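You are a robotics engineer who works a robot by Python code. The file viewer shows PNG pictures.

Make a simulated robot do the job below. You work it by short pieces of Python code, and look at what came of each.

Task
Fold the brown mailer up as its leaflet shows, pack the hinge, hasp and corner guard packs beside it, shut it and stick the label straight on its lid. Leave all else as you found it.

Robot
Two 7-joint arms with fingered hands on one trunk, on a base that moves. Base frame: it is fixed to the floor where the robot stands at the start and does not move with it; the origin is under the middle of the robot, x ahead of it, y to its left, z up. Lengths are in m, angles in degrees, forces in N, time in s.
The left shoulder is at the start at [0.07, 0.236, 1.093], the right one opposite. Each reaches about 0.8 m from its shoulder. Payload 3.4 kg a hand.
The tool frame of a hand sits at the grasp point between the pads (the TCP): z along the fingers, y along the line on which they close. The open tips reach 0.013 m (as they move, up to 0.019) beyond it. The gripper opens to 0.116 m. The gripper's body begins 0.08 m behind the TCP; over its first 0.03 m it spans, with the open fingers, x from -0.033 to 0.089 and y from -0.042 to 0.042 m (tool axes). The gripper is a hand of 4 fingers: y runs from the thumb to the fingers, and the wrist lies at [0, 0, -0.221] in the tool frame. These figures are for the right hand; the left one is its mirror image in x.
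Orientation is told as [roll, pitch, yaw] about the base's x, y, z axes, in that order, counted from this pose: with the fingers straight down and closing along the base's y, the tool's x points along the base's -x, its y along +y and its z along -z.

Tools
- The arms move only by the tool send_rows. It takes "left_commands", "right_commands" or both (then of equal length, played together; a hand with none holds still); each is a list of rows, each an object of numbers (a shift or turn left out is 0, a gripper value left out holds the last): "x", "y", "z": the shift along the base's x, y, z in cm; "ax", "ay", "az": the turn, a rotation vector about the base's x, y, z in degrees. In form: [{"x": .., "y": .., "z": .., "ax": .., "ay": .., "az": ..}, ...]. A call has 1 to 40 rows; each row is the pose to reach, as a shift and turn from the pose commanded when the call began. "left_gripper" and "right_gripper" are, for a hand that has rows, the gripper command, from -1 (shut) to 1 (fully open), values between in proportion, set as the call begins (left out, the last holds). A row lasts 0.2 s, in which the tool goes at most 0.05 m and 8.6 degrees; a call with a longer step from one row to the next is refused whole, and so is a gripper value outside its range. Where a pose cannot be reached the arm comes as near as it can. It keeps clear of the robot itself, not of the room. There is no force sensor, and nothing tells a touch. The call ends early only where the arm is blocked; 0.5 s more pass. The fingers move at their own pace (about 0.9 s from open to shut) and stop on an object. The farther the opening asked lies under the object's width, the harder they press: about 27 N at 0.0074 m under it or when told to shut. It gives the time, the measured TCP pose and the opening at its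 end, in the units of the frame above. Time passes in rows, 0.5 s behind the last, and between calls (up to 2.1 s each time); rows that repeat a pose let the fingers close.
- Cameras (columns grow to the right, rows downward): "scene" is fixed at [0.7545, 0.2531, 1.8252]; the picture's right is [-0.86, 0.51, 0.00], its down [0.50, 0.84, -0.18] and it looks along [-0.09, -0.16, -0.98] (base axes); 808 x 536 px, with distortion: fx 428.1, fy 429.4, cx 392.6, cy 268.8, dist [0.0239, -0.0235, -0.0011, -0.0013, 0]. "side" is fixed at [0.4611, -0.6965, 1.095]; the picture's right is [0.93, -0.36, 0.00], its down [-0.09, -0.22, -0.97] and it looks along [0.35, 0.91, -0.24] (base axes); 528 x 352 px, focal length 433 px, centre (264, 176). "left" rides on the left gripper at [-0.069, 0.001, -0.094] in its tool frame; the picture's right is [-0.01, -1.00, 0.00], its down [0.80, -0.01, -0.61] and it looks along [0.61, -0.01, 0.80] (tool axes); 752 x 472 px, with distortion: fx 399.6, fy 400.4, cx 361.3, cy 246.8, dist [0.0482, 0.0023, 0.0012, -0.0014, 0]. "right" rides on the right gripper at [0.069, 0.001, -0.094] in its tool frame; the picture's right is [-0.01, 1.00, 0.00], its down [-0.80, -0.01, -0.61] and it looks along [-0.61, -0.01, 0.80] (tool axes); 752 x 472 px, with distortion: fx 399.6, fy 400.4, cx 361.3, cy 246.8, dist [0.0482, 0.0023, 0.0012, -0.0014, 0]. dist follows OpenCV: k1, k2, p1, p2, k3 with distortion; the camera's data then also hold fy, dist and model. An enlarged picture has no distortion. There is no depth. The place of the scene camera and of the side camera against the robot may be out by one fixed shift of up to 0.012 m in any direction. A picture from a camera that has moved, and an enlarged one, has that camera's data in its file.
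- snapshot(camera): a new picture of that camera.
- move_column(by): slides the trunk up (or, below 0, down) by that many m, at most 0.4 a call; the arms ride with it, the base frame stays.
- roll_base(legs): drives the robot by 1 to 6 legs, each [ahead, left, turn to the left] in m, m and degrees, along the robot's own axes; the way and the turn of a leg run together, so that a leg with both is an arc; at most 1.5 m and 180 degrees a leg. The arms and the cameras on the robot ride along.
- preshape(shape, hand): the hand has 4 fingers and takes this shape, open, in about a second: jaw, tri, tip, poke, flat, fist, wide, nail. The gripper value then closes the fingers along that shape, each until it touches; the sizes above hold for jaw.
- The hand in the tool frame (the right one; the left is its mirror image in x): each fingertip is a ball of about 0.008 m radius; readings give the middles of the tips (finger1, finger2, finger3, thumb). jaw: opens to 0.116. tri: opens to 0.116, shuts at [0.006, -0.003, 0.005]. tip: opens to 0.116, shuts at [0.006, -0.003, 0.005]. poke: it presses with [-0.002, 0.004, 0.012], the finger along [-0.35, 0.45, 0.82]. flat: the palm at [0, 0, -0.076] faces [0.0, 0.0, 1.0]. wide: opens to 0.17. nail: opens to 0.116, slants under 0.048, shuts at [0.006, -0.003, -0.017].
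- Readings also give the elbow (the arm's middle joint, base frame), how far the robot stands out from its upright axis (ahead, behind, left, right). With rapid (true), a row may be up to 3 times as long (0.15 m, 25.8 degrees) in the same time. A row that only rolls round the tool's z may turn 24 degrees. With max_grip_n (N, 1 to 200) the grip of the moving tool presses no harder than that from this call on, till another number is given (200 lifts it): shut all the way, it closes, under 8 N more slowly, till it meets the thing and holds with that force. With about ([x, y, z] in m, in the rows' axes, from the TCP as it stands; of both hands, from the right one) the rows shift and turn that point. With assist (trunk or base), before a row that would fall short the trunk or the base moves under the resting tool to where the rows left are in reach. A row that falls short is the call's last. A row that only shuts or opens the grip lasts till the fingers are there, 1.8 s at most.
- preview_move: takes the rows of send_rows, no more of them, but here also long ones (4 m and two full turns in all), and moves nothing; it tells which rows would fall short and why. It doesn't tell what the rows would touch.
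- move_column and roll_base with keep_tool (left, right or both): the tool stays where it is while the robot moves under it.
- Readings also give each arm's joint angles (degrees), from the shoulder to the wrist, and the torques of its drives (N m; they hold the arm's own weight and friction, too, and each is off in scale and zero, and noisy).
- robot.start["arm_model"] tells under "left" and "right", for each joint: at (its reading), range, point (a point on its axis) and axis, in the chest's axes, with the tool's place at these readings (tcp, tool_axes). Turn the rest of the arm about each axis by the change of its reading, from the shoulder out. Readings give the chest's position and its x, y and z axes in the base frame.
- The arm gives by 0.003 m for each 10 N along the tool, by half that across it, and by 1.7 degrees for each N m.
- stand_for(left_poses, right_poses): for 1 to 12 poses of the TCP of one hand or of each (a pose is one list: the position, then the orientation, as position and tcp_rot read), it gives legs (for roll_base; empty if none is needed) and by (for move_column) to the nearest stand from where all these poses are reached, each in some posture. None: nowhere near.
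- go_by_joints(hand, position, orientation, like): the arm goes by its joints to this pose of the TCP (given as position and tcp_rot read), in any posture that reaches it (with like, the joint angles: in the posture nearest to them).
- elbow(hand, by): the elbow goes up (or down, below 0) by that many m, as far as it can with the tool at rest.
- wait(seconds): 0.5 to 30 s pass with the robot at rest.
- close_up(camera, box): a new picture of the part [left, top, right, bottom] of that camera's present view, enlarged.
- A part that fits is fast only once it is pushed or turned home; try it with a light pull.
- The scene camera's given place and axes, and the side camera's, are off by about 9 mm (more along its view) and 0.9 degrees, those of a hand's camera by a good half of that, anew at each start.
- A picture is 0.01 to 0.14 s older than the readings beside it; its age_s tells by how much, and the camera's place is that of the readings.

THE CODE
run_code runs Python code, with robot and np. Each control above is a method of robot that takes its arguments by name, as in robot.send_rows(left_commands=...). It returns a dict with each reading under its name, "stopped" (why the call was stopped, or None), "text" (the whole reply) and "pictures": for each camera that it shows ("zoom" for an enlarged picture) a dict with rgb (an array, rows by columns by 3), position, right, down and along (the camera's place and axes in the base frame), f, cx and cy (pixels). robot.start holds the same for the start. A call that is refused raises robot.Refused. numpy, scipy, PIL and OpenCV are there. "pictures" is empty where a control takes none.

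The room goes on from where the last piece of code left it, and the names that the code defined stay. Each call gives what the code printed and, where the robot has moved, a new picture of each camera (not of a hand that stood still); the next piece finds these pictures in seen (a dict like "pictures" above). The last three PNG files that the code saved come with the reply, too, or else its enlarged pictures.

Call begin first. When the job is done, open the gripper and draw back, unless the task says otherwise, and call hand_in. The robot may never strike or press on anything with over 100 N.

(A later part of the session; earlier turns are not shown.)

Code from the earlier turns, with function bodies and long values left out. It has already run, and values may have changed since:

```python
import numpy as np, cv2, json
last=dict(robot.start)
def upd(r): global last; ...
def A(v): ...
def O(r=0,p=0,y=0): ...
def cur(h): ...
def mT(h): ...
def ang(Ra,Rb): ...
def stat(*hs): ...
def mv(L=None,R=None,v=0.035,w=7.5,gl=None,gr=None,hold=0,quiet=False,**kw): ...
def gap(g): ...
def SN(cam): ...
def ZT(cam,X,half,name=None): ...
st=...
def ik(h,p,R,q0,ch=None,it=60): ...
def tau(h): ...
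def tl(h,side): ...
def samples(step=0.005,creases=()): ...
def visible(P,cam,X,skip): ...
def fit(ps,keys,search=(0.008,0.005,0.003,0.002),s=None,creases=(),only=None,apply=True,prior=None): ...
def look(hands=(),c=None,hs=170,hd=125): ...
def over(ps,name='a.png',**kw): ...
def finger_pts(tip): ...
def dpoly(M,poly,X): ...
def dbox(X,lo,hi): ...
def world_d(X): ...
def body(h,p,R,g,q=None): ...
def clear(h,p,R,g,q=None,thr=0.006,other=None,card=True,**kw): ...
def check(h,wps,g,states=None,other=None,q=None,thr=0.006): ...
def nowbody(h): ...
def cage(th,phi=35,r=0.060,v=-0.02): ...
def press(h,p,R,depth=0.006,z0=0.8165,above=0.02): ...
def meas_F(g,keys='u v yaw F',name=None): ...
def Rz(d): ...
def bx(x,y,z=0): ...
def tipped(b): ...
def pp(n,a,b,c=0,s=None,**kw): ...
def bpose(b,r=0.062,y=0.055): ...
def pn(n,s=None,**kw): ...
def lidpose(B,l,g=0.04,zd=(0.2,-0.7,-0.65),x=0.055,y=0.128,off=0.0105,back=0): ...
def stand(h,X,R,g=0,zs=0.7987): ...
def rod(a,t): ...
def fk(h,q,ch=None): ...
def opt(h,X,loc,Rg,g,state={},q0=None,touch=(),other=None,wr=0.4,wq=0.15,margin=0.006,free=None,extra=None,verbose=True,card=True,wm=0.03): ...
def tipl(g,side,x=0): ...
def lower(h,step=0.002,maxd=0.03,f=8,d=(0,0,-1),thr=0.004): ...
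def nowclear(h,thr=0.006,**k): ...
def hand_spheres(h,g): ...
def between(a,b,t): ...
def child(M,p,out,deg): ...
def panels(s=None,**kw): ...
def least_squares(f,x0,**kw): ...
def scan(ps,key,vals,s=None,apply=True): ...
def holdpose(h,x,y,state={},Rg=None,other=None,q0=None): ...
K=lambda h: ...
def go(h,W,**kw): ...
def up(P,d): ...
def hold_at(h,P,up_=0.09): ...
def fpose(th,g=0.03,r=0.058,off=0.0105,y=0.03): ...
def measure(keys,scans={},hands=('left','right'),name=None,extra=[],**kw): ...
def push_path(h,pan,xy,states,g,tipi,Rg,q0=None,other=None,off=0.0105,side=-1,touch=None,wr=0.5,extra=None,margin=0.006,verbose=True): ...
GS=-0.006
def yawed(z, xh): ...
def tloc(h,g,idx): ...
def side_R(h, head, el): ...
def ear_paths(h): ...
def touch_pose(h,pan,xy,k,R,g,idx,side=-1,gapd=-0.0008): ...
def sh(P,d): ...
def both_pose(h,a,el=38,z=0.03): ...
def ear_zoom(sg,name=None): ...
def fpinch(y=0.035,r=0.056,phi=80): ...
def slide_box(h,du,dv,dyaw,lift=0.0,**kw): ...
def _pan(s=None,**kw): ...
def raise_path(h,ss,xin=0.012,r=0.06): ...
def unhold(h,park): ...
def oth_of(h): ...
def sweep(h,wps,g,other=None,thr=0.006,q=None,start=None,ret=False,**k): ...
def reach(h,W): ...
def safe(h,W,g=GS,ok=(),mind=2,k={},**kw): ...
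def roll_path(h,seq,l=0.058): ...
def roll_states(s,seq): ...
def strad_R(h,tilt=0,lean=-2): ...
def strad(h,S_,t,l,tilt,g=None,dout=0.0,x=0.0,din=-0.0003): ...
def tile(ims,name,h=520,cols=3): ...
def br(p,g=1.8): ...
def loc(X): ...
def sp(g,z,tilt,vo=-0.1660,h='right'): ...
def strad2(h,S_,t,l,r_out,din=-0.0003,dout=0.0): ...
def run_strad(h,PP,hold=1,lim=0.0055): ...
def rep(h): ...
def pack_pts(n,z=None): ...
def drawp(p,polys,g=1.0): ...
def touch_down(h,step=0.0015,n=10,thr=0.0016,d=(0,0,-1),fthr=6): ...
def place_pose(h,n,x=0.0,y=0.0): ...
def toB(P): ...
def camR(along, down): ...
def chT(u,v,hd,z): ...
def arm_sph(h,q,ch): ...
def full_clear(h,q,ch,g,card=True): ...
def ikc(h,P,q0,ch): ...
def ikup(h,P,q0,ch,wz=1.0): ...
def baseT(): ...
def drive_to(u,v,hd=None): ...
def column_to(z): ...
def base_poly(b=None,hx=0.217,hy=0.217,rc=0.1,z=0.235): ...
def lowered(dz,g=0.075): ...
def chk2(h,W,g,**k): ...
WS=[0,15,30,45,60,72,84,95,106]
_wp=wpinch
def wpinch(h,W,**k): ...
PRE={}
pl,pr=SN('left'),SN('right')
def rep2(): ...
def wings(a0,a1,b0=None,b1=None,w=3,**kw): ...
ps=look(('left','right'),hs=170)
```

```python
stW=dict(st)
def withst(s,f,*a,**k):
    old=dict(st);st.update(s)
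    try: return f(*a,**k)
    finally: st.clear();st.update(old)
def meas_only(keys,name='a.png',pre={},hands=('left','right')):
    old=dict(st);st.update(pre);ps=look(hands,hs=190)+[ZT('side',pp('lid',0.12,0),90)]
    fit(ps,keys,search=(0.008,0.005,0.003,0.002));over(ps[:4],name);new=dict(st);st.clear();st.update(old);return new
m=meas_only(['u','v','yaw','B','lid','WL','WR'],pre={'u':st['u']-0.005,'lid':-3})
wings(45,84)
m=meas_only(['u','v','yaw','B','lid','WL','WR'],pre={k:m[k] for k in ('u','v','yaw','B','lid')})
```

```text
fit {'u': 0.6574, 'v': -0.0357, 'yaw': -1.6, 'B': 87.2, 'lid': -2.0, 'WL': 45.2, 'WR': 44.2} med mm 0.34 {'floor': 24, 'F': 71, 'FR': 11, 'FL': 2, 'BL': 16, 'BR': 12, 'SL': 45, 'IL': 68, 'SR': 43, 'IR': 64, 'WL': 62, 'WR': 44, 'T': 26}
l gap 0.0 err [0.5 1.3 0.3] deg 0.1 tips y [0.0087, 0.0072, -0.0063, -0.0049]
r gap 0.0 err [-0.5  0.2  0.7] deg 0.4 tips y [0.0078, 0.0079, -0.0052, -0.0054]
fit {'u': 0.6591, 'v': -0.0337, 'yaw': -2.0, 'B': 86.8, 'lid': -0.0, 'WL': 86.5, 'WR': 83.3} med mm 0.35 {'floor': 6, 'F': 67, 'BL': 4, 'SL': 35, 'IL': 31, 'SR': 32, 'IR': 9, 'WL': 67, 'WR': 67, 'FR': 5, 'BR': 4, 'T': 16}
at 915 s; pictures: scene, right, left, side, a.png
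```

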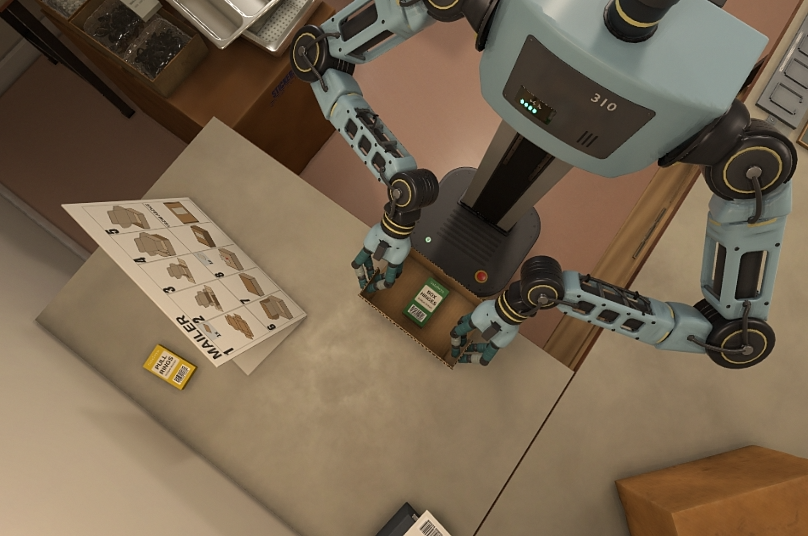

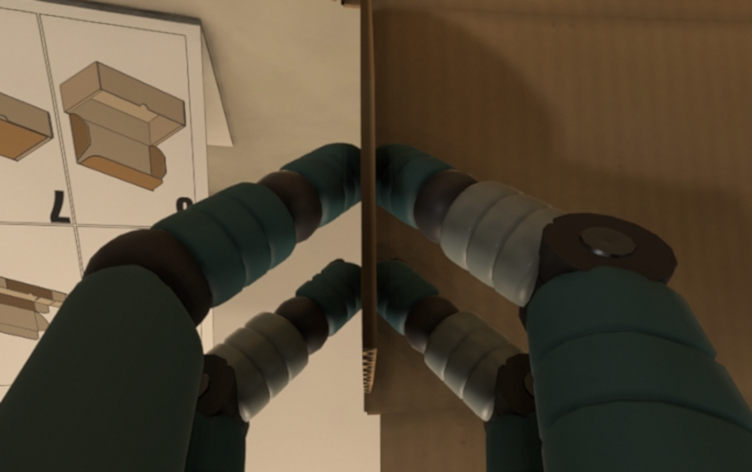

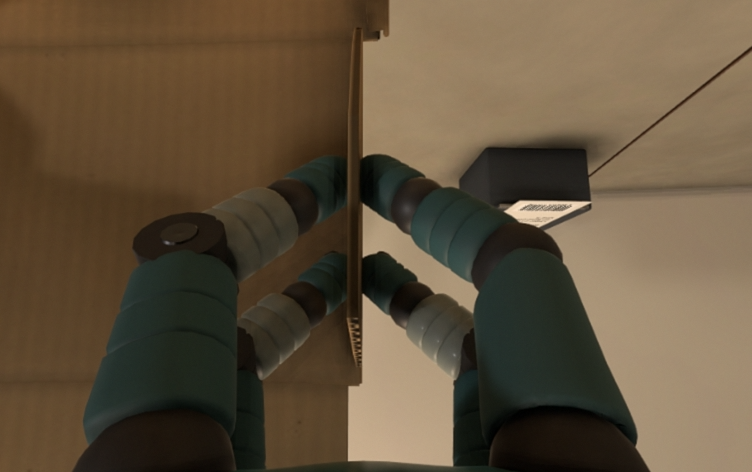

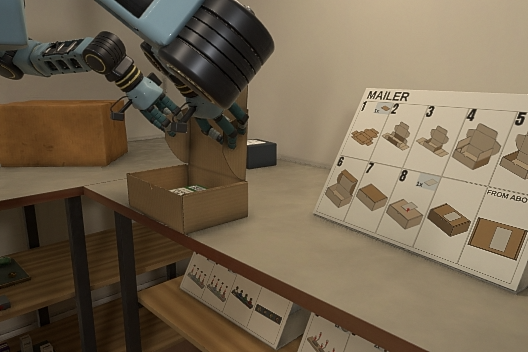

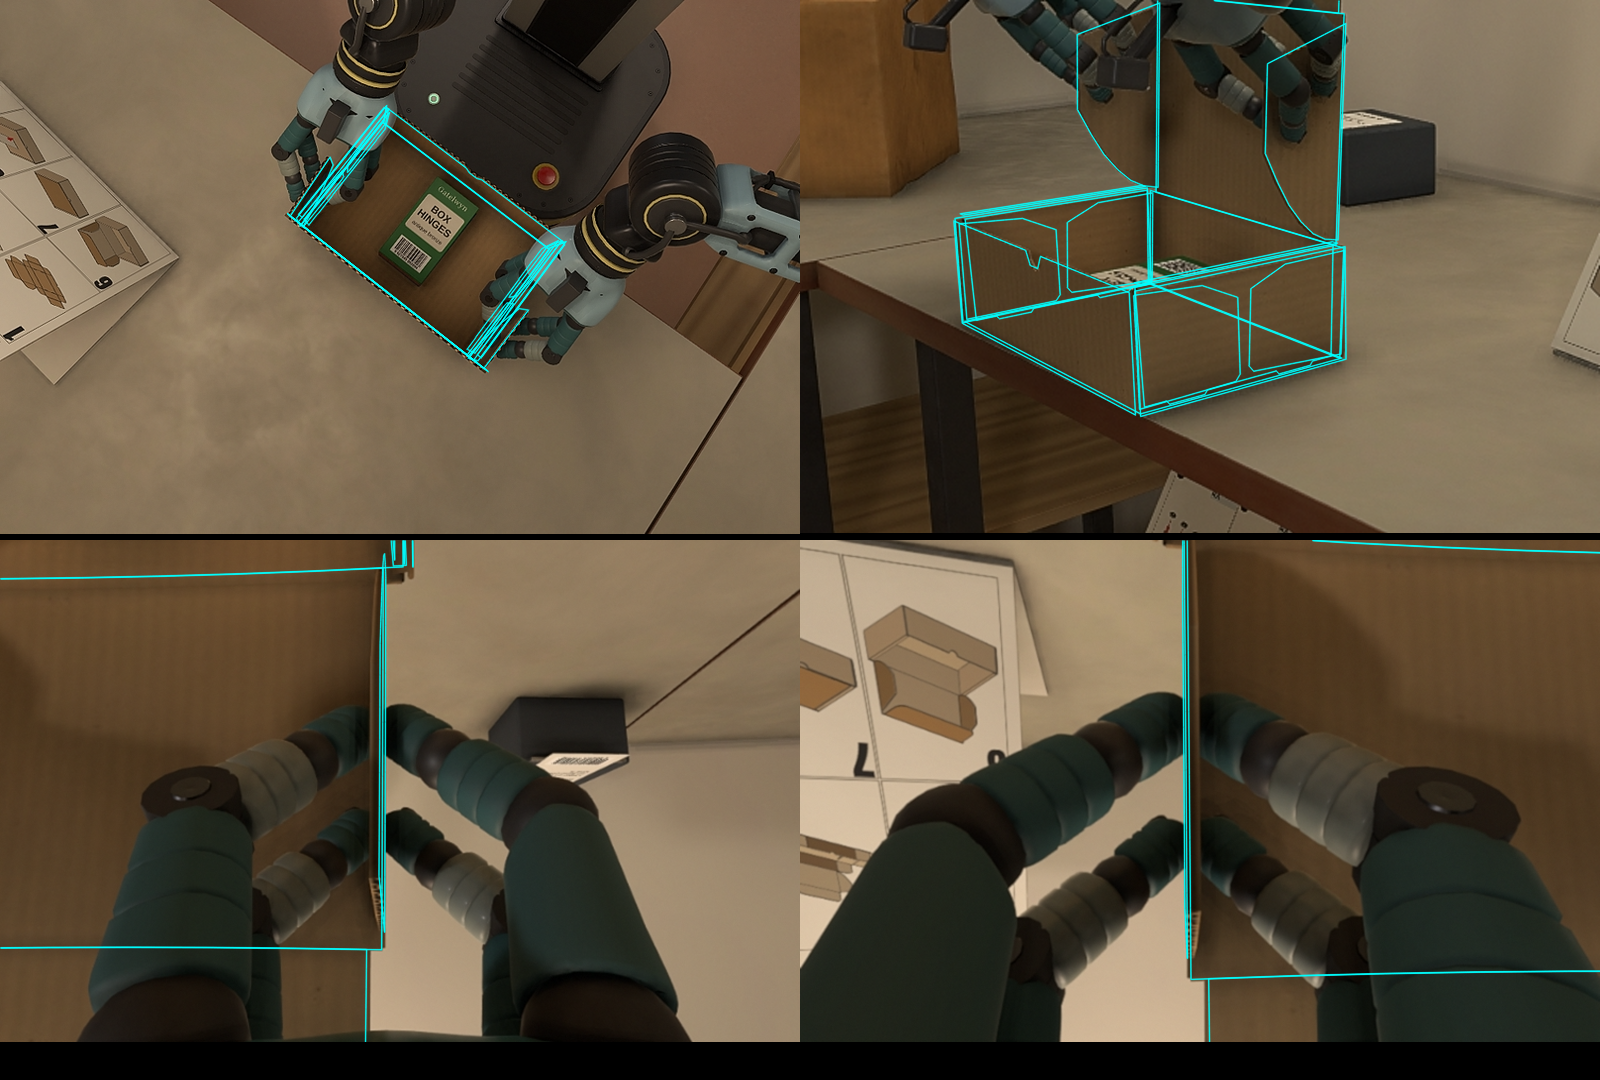

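```python
PLa,PRa=wpinch('left',80),wpinch('right',104)
qL=ik('left',*PLa,last['left_joint angles'])[0];qR=ik('right',*PRa,last['right_joint angles'])[0]
print(clear('right',*PRa,GS,qR,other=body('left',*PLa,GS,qL),WL=80,WR=104))
wings(84,80,84,104,w=2.5);upd(robot.wait(seconds=15))
m=meas_only(['u','v','yaw','B','lid','WL','WR'],pre={k:m[k] for k in ('u','v','yaw','B','lid')},name='a.png')
wings(80,80,104,82,w=2.5);wings(80,104,82,80,w=2.5);upd(robot.wait(seconds=15))
m=meas_only(['u','v','yaw','B','lid','WL','WR'],pre={k:m[k] for k in ('u','v','yaw','B','lid')},name='b.png')
```

```text
['tip0-WR:-5']
l gap 0.0 err [1.3 0.8 0.3] deg 0.1 tips y [0.0087, 0.0072, -0.0063, -0.0049]
r gap 0.0 err [1.6 0.6 0.2] deg 0.4 tips y [0.0078, 0.0068, -0.0058, -0.0054]
fit {'u': 0.6592, 'v': -0.0331, 'yaw': -2.2, 'B': 87.4, 'lid': -1.8, 'WL': 81.8, 'WR': 105.9} med mm 0.37 {'floor': 3, 'F': 62, 'BL': 5, 'BR': 9, 'SL': 34, 'IL': 30, 'SR': 30, 'IR': 5, 'WL': 61, 'WR': 74, 'FR': 4, 'FL': 2, 'T': 13}
l gap 0.0 err [1.5 0.1 0.3] deg 0.3 tips y [0.0087, 0.0072, -0.0063, -0.0053]
r gap 0.0 err [1.1 1.1 1.9] deg 0.1 tips y [0.0078, 0.0068, -0.0058, -0.0048]
l gap 0.0 err [ 0.9 -0.7  1. ] deg 0.3 tips y [0.0087, 0.0072, -0.0063, -0.0054]
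r gap 0.0 err [ 0.4 -0.1  1.1] deg 0.3 tips y [0.0078, 0.0068, -0.0058, -0.0048]
fit {'u': 0.6587, 'v': -0.0337, 'yaw': -1.9, 'B': 87.6, 'lid': -1.3, 'WL': 107.1, 'WR': 80.5} med mm 0.32 {'floor': 4, 'F': 63, 'BL': 10, 'SL': 37, 'IL': 25, 'SR': 32, 'IR': 4, 'WL': 70, 'WR': 68, 'FR': 6, 'FL': 3, 'BR': 4, 'T': 17}
at 953 s; pictures: scene, right, left, side, a.png, b.png
```

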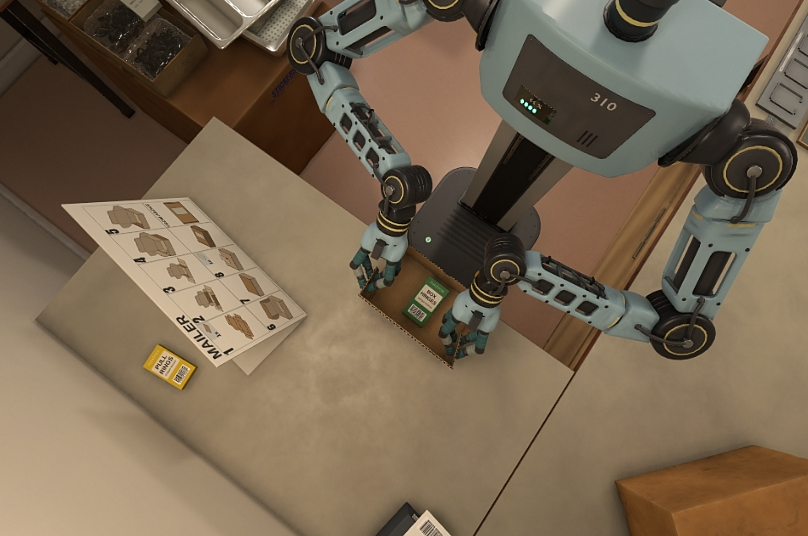

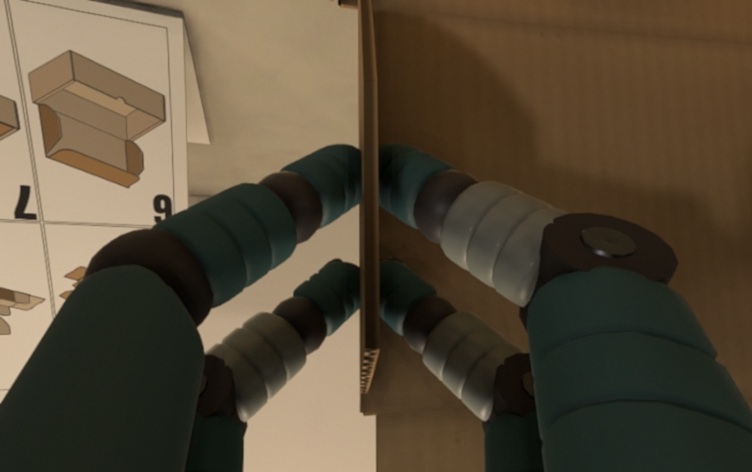

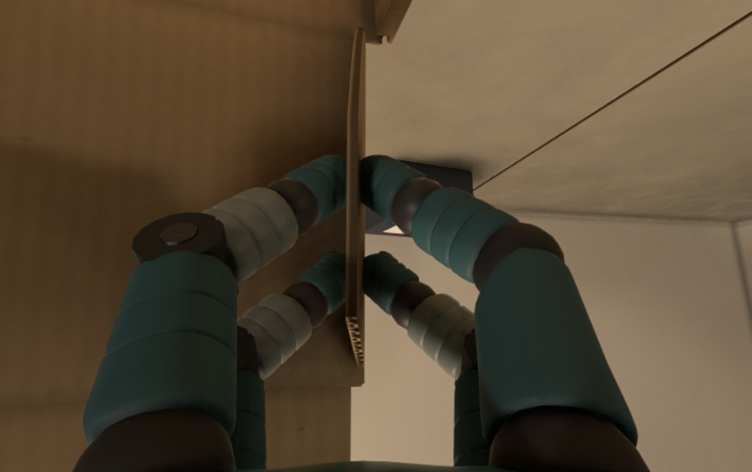

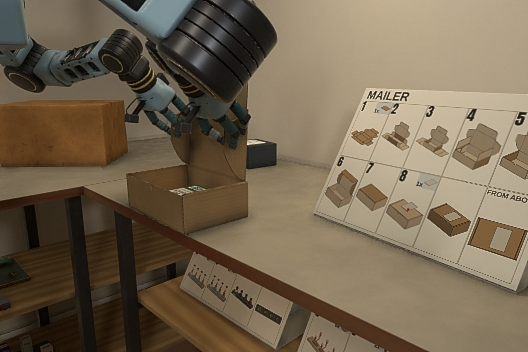

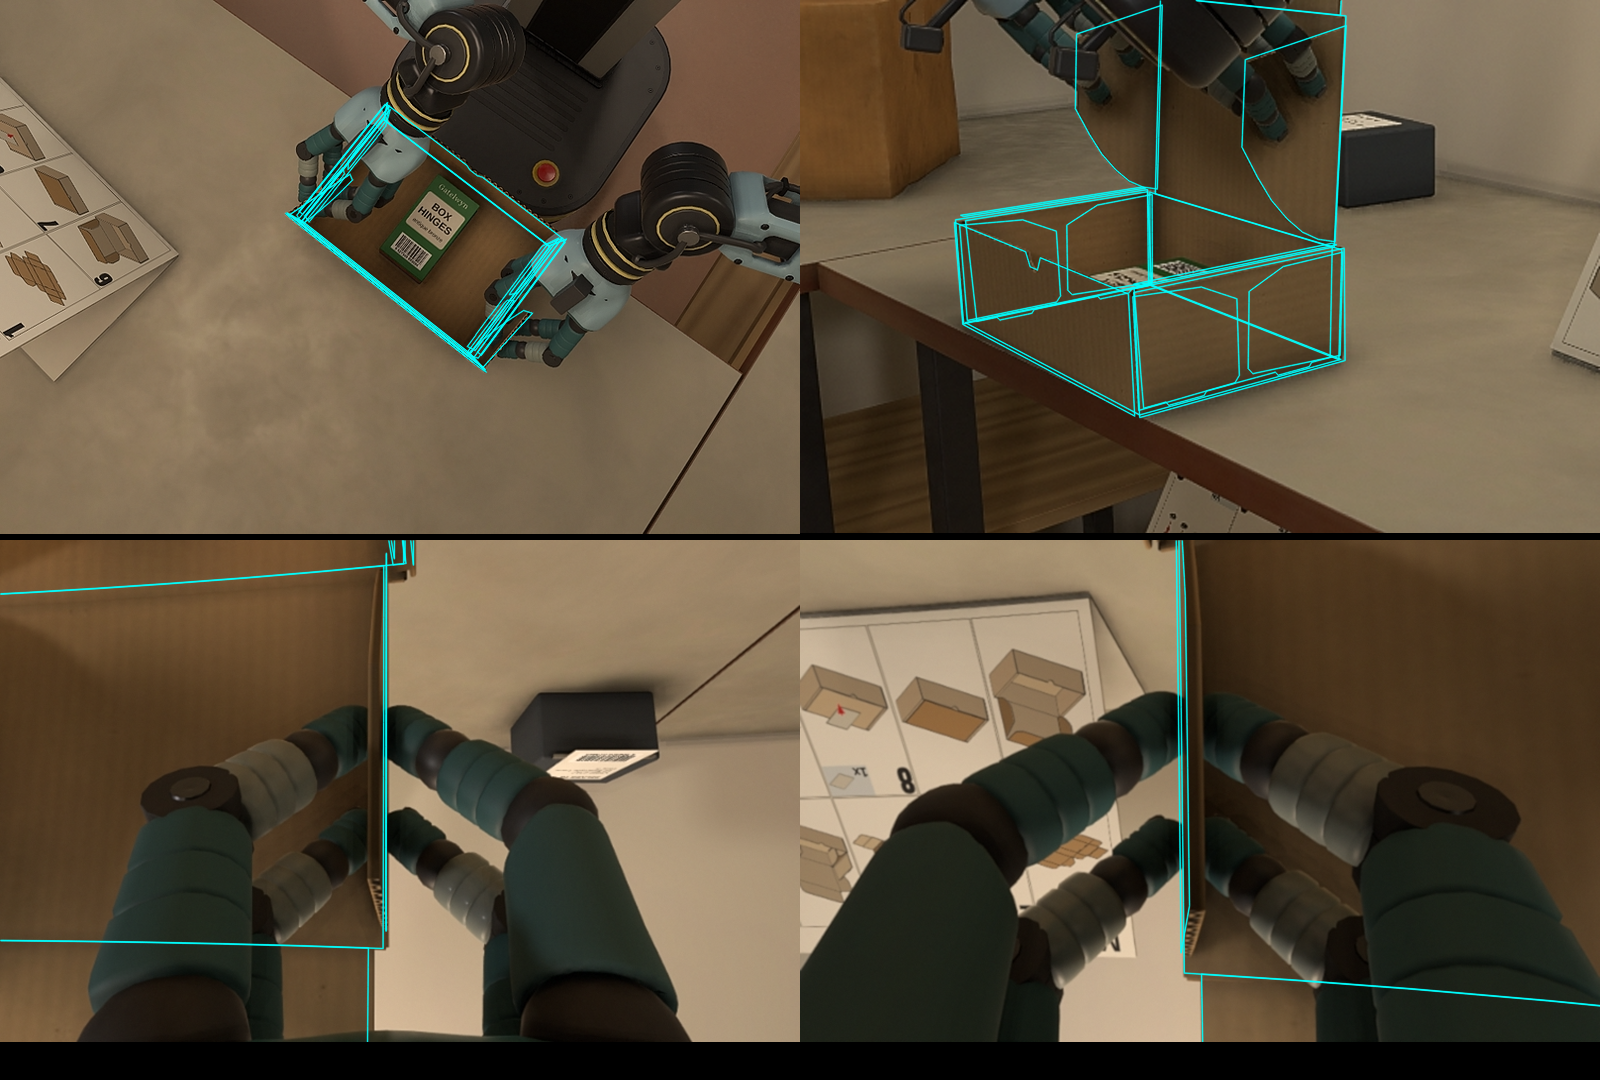

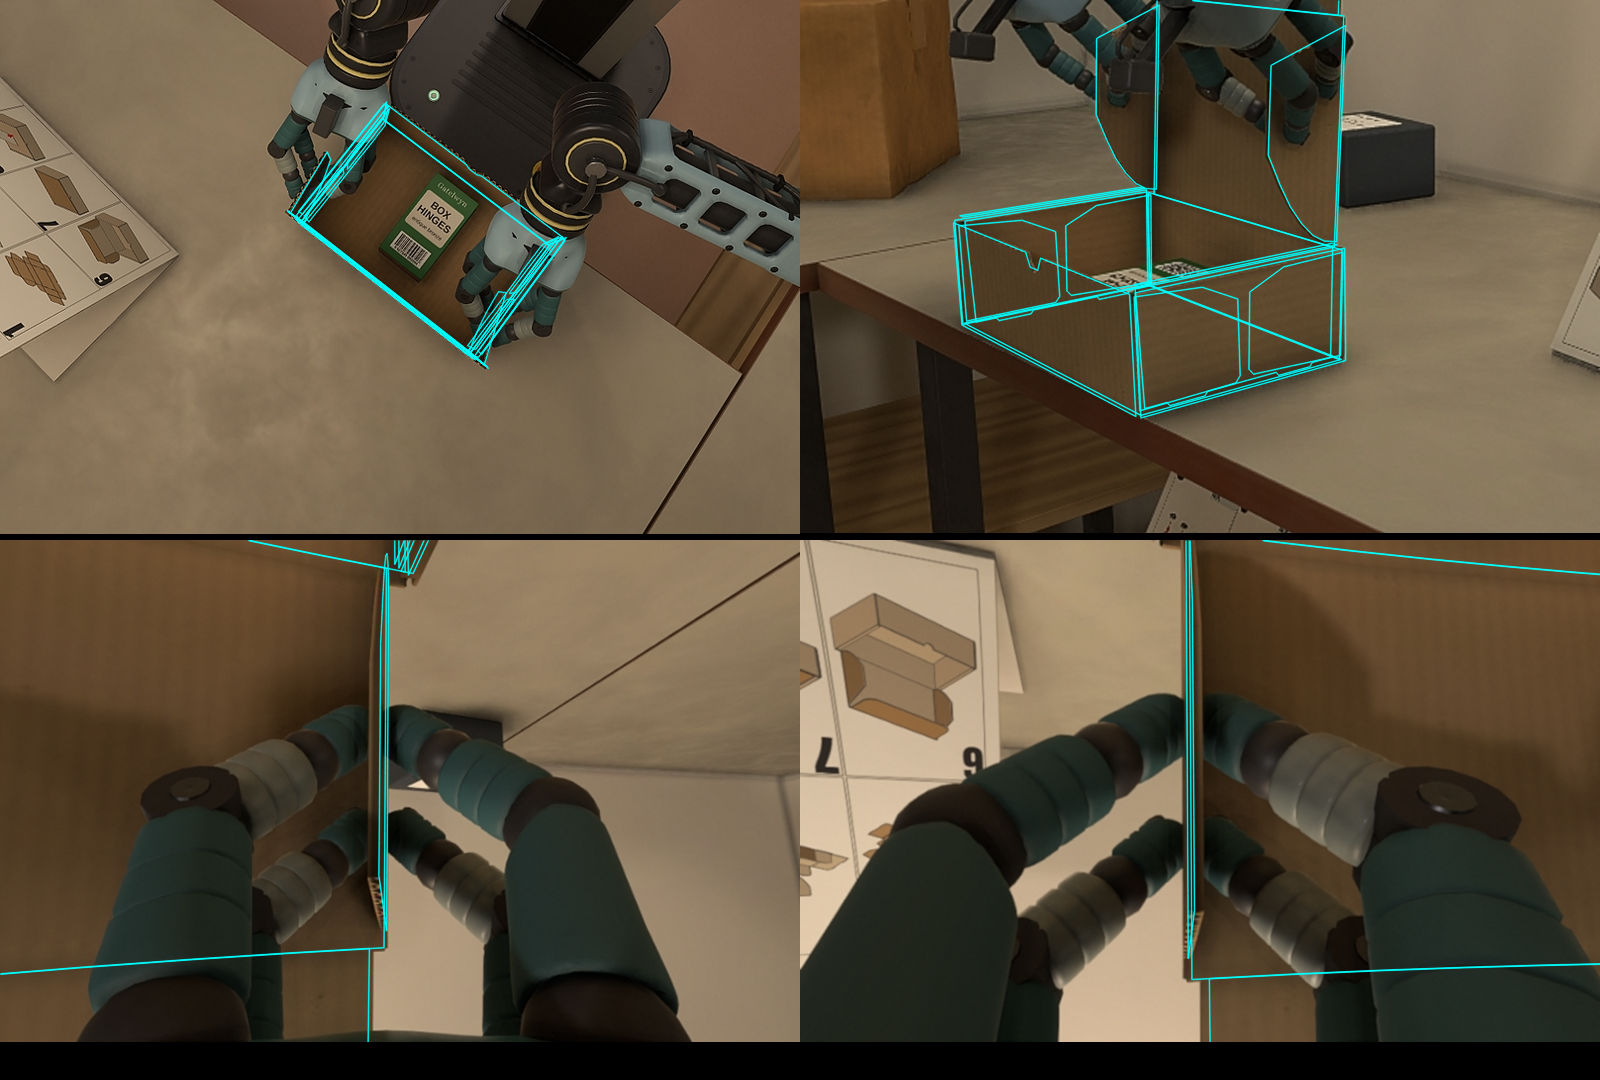

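```python
wings(104,84,80,84,w=2.5)
mv(gl=gap(0.035),gr=gap(0.035),hold=4,quiet=True)
upd(robot.wait(seconds=2))
m=meas_only(['u','v','yaw','B','lid','WL','WR'],pre={k:m[k] for k in ('u','v','yaw','B','lid')},name='a.png')
```

```text
l gap 0.0 err [0.4 1.4 0.8] deg 0.1 tips y [0.0087, 0.0072, -0.0063, -0.0054]
r gap 0.0 err [0.2 0.9 1.8] deg 0.2 tips y [0.0078, 0.0068, -0.0058, -0.0058]
fit {'u': 0.6586, 'v': -0.0339, 'yaw': -2.2, 'B': 87.7, 'lid': -2.2, 'WL': 84.1, 'WR': 82.0} med mm 0.45 {'floor': 2, 'F': 67, 'BL': 8, 'BR': 12, 'IL': 36, 'IR': 15, 'WL': 82, 'WR': 84, 'FR': 5, 'SL': 32, 'SR': 29, 'T': 17}
at 960 s; pictures: scene, right, left, side, a.png
```

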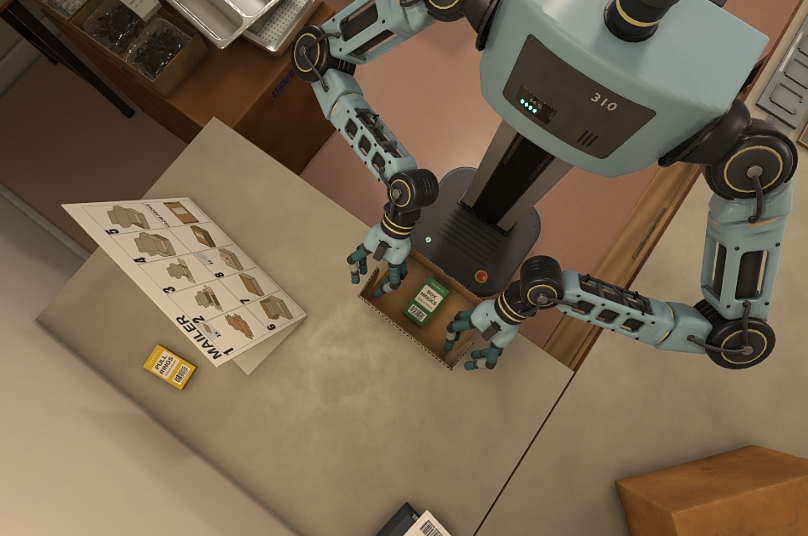

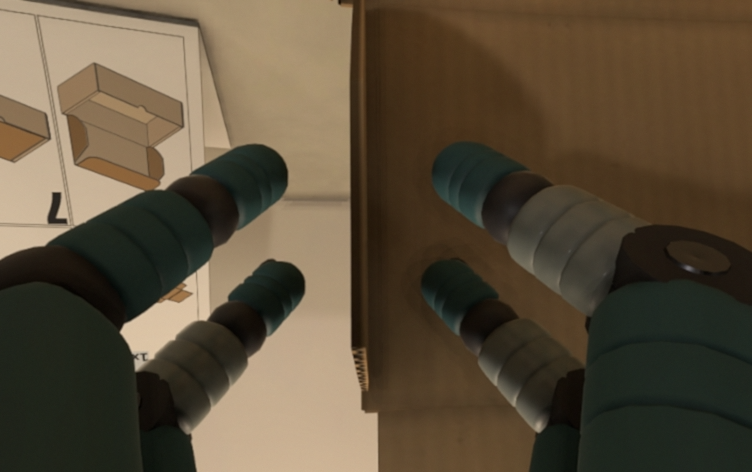

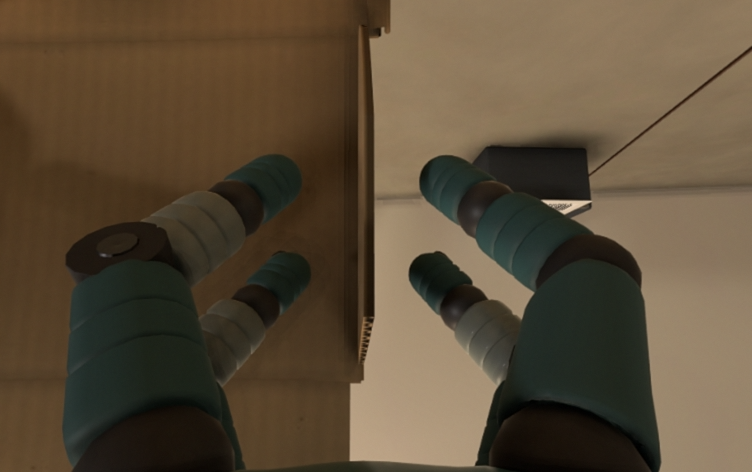

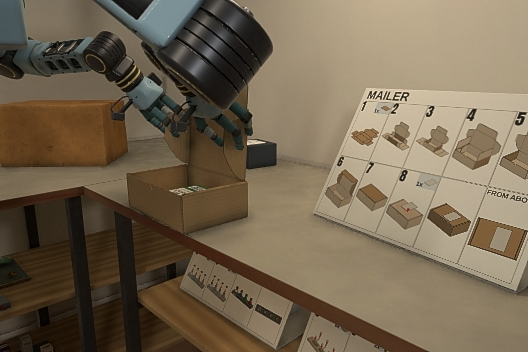

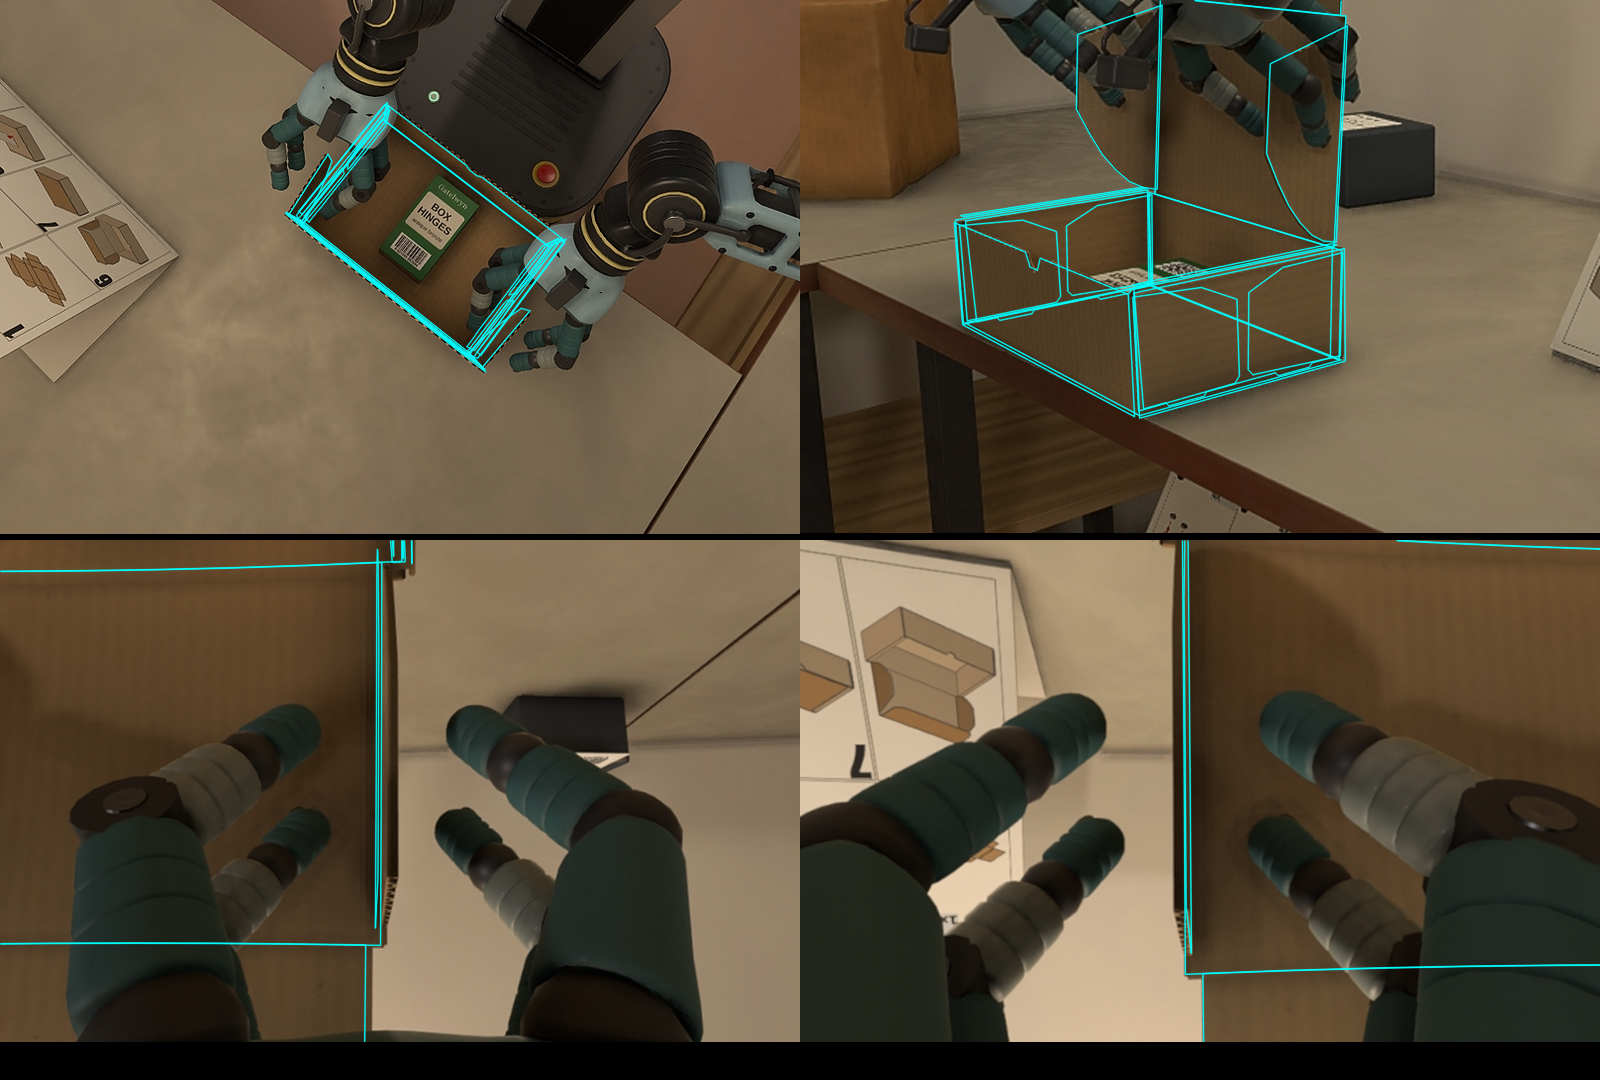

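```python
W={h:[(cur(h)[0]-cur(h)[1][:,2]*0.07,None)] for h in ('left','right')}
mv(L=W['left'],R=W['right'],v=0.02,quiet=True)
st.update({k:m[k] for k in ('u','v','yaw','B','lid','WL','WR')});st['WL']=st['WR']=81.5
safe('left',[(A([0.62,0.17,1.03]),O(0,0,180))],0.035)
ps=look(('left','right'),hs=190)+[ZT('side',pp('lid',0.15,0),100)]
fit(ps,['u','v','yaw','B','lid','WL','WR'],search=(0.004,0.003,0.002));over(ps[:4],'a.png')
def tpinch(h,T,sl=45,b=0.041,y=0.0,flip=0,**k):
    sg=1 if h=='right' else -1;M=panels(T=T,**k)['T'][0];bb=M[:3,0];yy=Rz(st['yaw'])@A([0,1,0])*sg
    X=(M@A([b,y,0,1]))[:3];c_,s_=np.cos(np.radians(sl)),np.sin(np.radians(sl))
    z=-c_*bb+s_*yy;x=(s_*bb+c_*yy)*(-1 if flip else 1);R=np.stack([x,np.cross(z,x),z],1)
    return (X-R@A([0,0,0.005]),R)
TS=np.arange(0,113,16)
b_=baseT()
for z in (1.29,1.15):
  for sl in (35,55):
    ch=chT(b_[0],b_[1],b_[2],z)
    for flip,q7 in ((0,30),(1,-150)):
        q=A([60,50,-70,95,100,-70,q7],float) if False else A([60.,50,-70,95,100,-70,q7]);out=[]
        for T in TS:
            P=tpinch('right',T,sl,flip=flip)
            for i in range(2): q,e=ik('right',*P,q,ch)
            out.append(q.round(0).astype(int).tolist()+(['E'] if e>0.002 else []))
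        print(z,sl,flip,out[0],out[3],out[5],out[7])
```

```text
fit {'u': 0.6588, 'v': -0.034, 'yaw': -2.2, 'B': 87.4, 'lid': -1.5, 'WL': 83.9, 'WR': 82.0} med mm 0.53 {'floor': 16, 'F': 91, 'FL': 6, 'BL': 7, 'BR': 12, 'SL': 47, 'IL': 61, 'SR': 31, 'IR': 20, 'WL': 86, 'WR': 104, 'FR': 4, 'T': 36}
1.29 35 0 [71, 29, -71, 83, 97, -72, 51] [60, 46, -80, 124, 30, -49, 77] [36, 45, -80, 123, -35, -43, 92] [27, 36, -83, 98, -98, -50, 124]
1.29 35 1 [71, 29, -71, 83, 97, -72, -129] [60, 46, -80, 124, 30, -49, -103] [36, 45, -80, 123, -35, -43, -88] [27, 36, -83, 98, -98, -50, -56]
1.29 55 0 [59, 36, -64, 85, 110, -59, 37] [47, 51, -69, 116, 64, -23, 37] [20, 46, -55, 115, 20, -5, 34] [7, 33, -46, 97, 0, 24, 13]
1.29 55 1 [59, 36, -64, 85, 110, -59, -144] [47, 51, -69, 116, 64, -23, -143] [20, 46, -55, 115, 20, -5, -146] [7, 33, -46, 97, 0, 24, -167]
1.15 35 0 [85, 26, -65, 80, 104, -85, 58] [79, 45, -73, 128, 55, -60, 75] [64, 49, -83, 139, -4, -57, 85] [47, 46, -89, 125, -66, -51, 101]
1.15 35 1 [85, 26, -65, 80, 104, -85, -122] [79, 45, -73, 128, 55, -60, -105] [64, 49, -83, 139, -4, -56, -95] [47, 46, -89, 125, -66, -51, -79]
1.15 55 0 [73, 36, -59, 88, 113, -69, 50] [64, 53, -63, 124, 74, -38, 47] [43, 55, -59, 131, 25, -22, 51] [14, 42, -43, 121, -13, 3, 39]
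1.15 55 1 [73, 36, -59, 88, 113, -69, -130] [64, 53, -63, 124, 74, -38, -133] [43, 55, -59, 131, 25, -21, -129] [14, 42, -43, 121, -13, 3, -141]
at 963 s; pictures: scene, right, left, side, a.png
```

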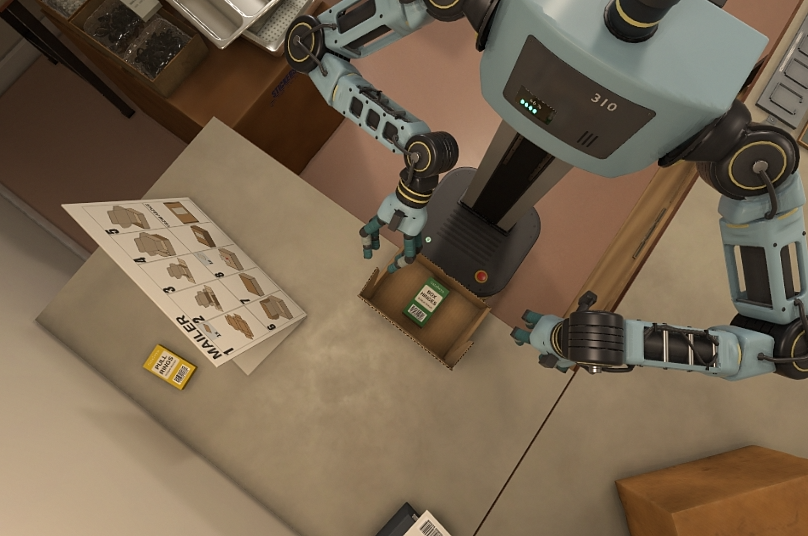

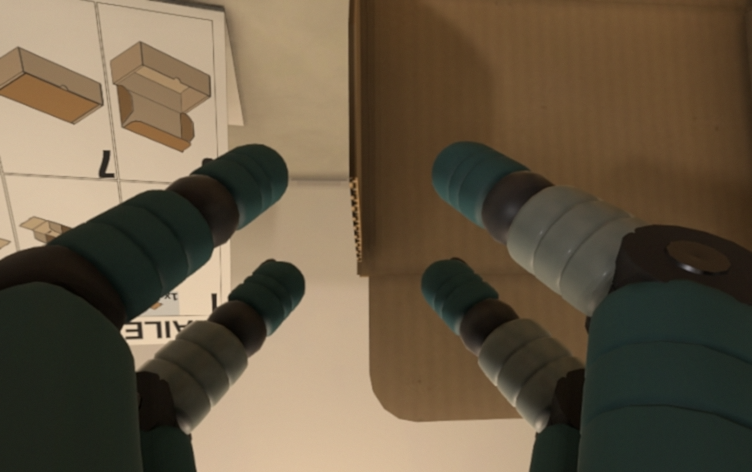

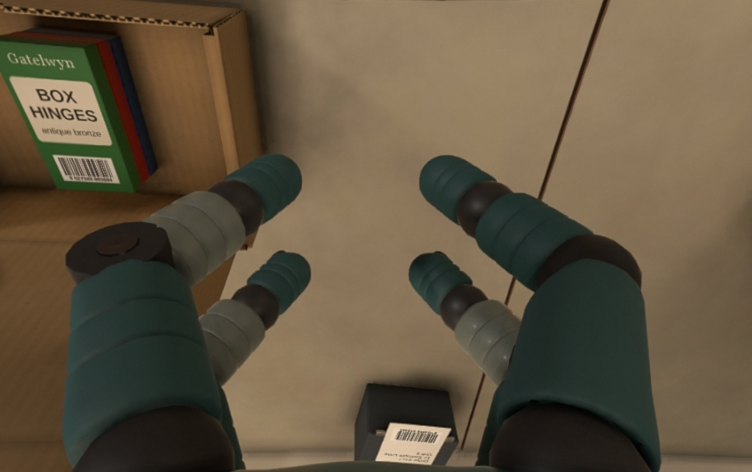

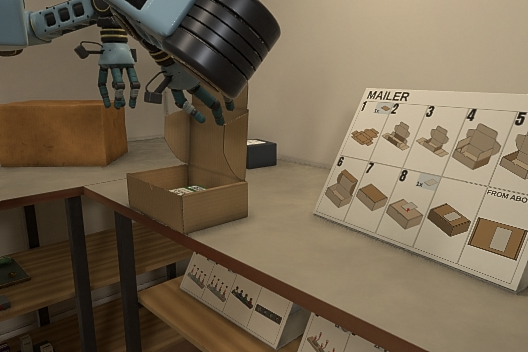

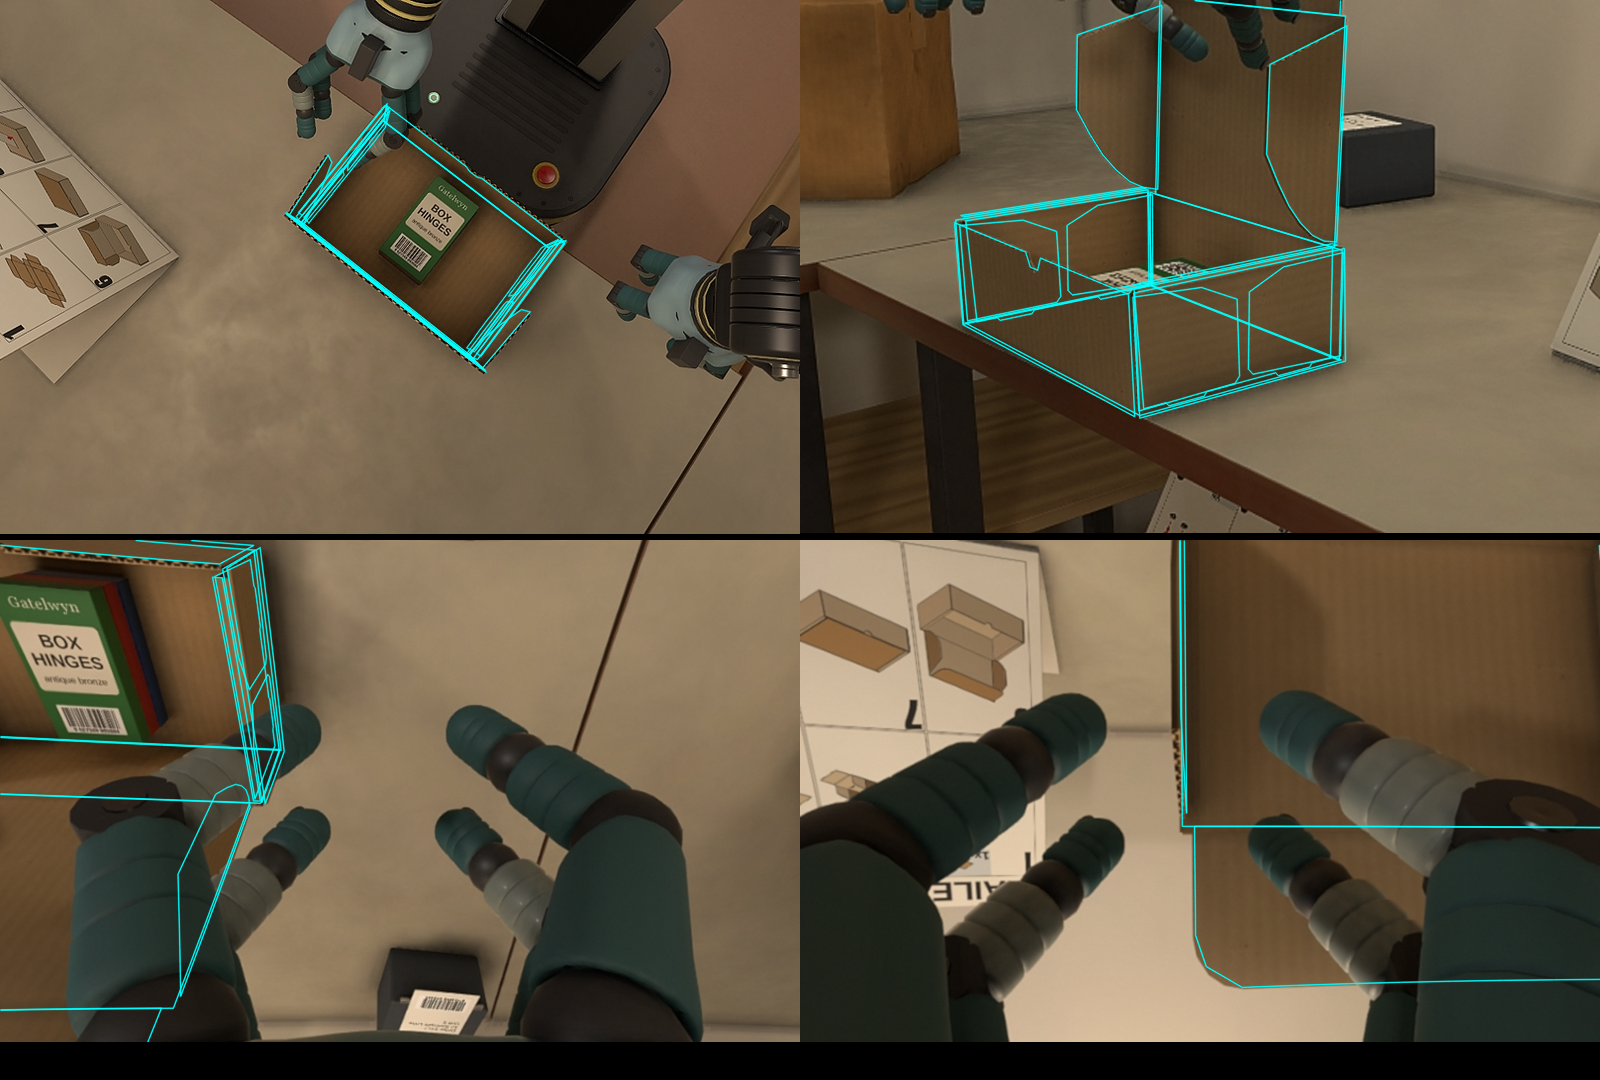

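```python
TP=[tpinch('right',T,35) for T in TS];P0=TP[0];pre=(P0[0]-P0[1][:,2]*0.06,P0[1])
W=[(A([0.64,-0.17,1.10]),cur('right')[1]),(A([0.67,-0.13,1.15]),between((pre[0],cur('right')[1]),pre,0.5)[1]),up(pre,0.015),pre]
q=check('right',W+[P0],0.035,other=oth_of('left') if False else oth_of('right'))
check('right',TP,GS,[{'T':T} for T in TS],q=q,other=oth_of('right'))
print(reach('right',W+TP))
safe('right',W,0.035,v=0.025,hold=1)
ps=look(('left','right'),hs=190)+[ZT('side',pp('lid',0.15,0),100)]
fit(ps,['u','v','yaw','B','lid','T'],search=(0.004,0.003,0.002));over(ps[:4],'a.png')
```

```text
0 [ 0.64 -0.17  1.1 ] d 0.209 [ 67  51 -74 144  40 -96 -10] IKERR 0.021 []
1 [ 0.67 -0.13  1.15] d 0.341 [  68   37  -53  119   75 -106   27]  []
2 [ 0.755 -0.075  1.13 ] d 0.464 [ 62  25 -44  85  85 -93  53]  []
3 [ 0.755 -0.075  1.115] d 0.463 [ 60  25 -44  85  84 -92  52]  []
4 [ 0.753 -0.04   1.066] d 0.47 [ 57  21 -48  83  80 -86  51]  []
0 [ 0.753 -0.04   1.066] d 0.47 [ 57  21 -48  83  80 -86  51]  ['tip2-T:-5']
1 [ 0.74  -0.04   1.065] d 0.41 [ 51  29 -50 102  68 -77  54]  ['tip1-T:-5']
2 [ 0.728 -0.04   1.061] d 0.358 [ 45  35 -53 115  52 -67  56]  ['tip0-T:-5']
3 [ 0.718 -0.039  1.054] d 0.321 [ 37  39 -56 124  30 -58  59]  ['tip1-T:-5']
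4 [ 0.71  -0.039  1.045] d 0.309 [ 26  40 -58 127   4 -48  62]  ['tip1-T:-5']
5 [ 0.705 -0.039  1.033] d 0.325 [ 13  38 -56 123 -27 -35  68]  ['tip2-T:-5']
6 [ 0.703 -0.039  1.021] d 0.365 [ -6  25 -41 114 -73 -13  85]  ['tip2-T:-5']
7 [ 0.705 -0.039  1.008] d 0.419 [   6   30  -56   99 -121  -33  132]  ['tip2-T:-5']
right hand would fall short: row 1, 2 (row 1: joint 4 at its end (1 is at the shoulder); short by 0.057 m and 0.0 degrees; another posture of the arm reaches the last pose; with assist the robot looks for a place from which the rows are in reach)
right fingertips at the last pose, as now bent (base frame): [[0.644, 0.253, 1.03], [0.674, 0.231, 1.038], [0.688, 0.236, 0.989], [0.66, 0.258, 0.982]]
False
right hand would fall short: row 1, 2 (row 1: joint 4 at its end (1 is at the shoulder); short by 0.057 m and 0.0 degrees; another posture of the arm reaches the last pose; with assist the robot looks for a place from which the rows are in reach)
right fingertips at the last pose, as now bent (base frame): [[0.741, 0.253, 1.12], [0.752, 0.224, 1.099], [0.704, 0.205, 1.103], [0.694, 0.234, 1.124]]
Traceback (most recent call last):
  File "code149", line 6, in <module>
    safe('right',W,0.035,v=0.025,hold=1)
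    ~~~~^^^^^^^^^^^^^^^^^^^^^^^^^^^^^^^^
  File "code73", line 24, in safe
    assert reach(h,W)
           ~~~~~^^^^^
AssertionError
at 963 s; pictures: scene, side
```

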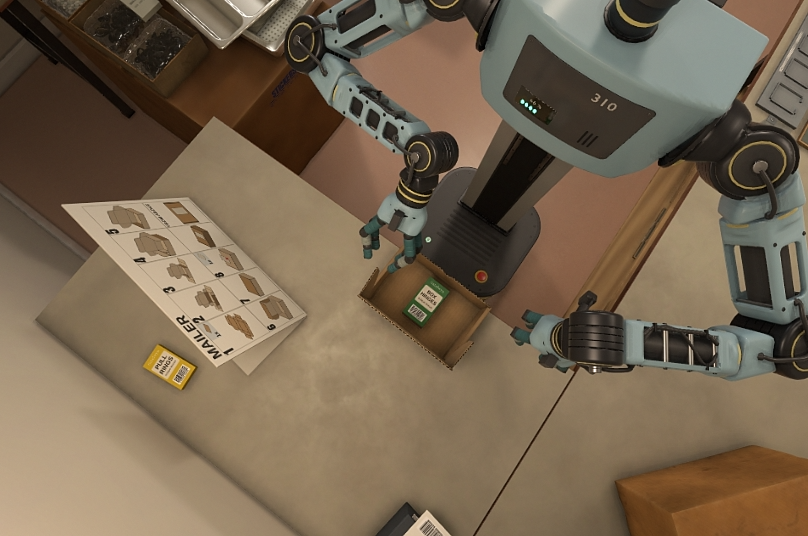

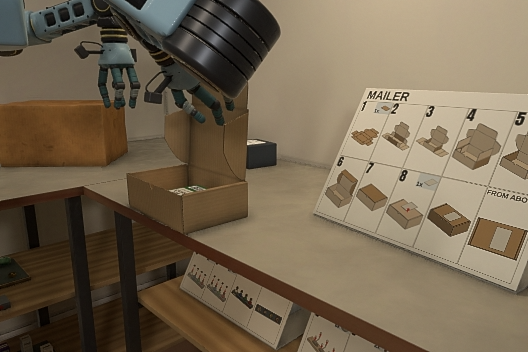

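```python
SL_=32
TP=[tpinch('right',T,SL_) for T in TS];P0=TP[0];pre=(P0[0]-P0[1][:,2]*0.06,P0[1])
W=[(A([0.63,-0.20,1.04]),O(0,0,0)),(A([0.65,-0.16,1.14]),between((pre[0],O(0,0,0)),pre,0.5)[1]),up(pre,0.02),pre]
safe('right',W,0.035,v=0.025,hold=1)
r=upd(robot.elbow(hand='right',by=0.05));stat('right')
ps=look(('left','right'),hs=190)+[ZT('side',pp('lid',0.15,0),100)]
fit(ps,['u','v','yaw','B','lid','T'],search=(0.004,0.003,0.002));over(ps[:4],'a.png')
TP=[tpinch('right',T,SL_) for T in TS]
check('right',TP,GS,[{'T':T} for T in TS],other=oth_of('right'));print(reach('right',TP))
```

```text
right p [ 0.754  -0.0736  1.117 ] rpy [ -5.2  31.7 -94.7] err mm [-1.  -1.5  0.2] deg 0.5 gap 0.0349 q [83.2, 34.4, -78.7, 85.1, 106.6, -74.1, 51.5]
fit {'u': 0.659, 'v': -0.0333, 'yaw': -2.2, 'B': 87.4, 'lid': -1.6, 'T': 0.0} med mm 0.43 {'floor': 36, 'F': 104, 'FR': 10, 'FL': 4, 'BL': 12, 'SL': 52, 'IL': 99, 'SR': 32, 'IR': 28, 'WL': 103, 'WR': 122, 'BR': 8, 'T': 28}
0 [ 0.753 -0.04   1.066] d 0.474 [ 79  29 -82  82 103 -68  52]  ['tip2-T:-5']
1 [ 0.741 -0.039  1.066] d 0.413 [ 80  37 -86 101  86 -56  61]  ['tip1-T:-5']
2 [ 0.729 -0.039  1.062] d 0.36 [ 79  42 -90 115  60 -49  75]  ['tip0-T:-5']
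3 [ 0.718 -0.038  1.054] d 0.323 [ 72  44 -92 124  28 -50  88]  ['tip1-T:-5']
4 [ 0.71  -0.038  1.045] d 0.311 [ 61  45 -94 127  -4 -52  95]  ['tip2-T:-5']
5 [ 0.705 -0.038  1.033] d 0.328 [ 51  43 -96 123 -35 -54 102]  ['tip2-T:-5']
6 [ 0.704 -0.038  1.021] d 0.37 [ 45  40 -99 112 -63 -57 112]  ['tip1-T:-5']
7 [ 0.706 -0.038  1.008] d 0.425 [  42   34 -102   97  -85  -65  121]  ['tip1-T:-5']
True
at 969 s; pictures: scene, right, side, a.png
```

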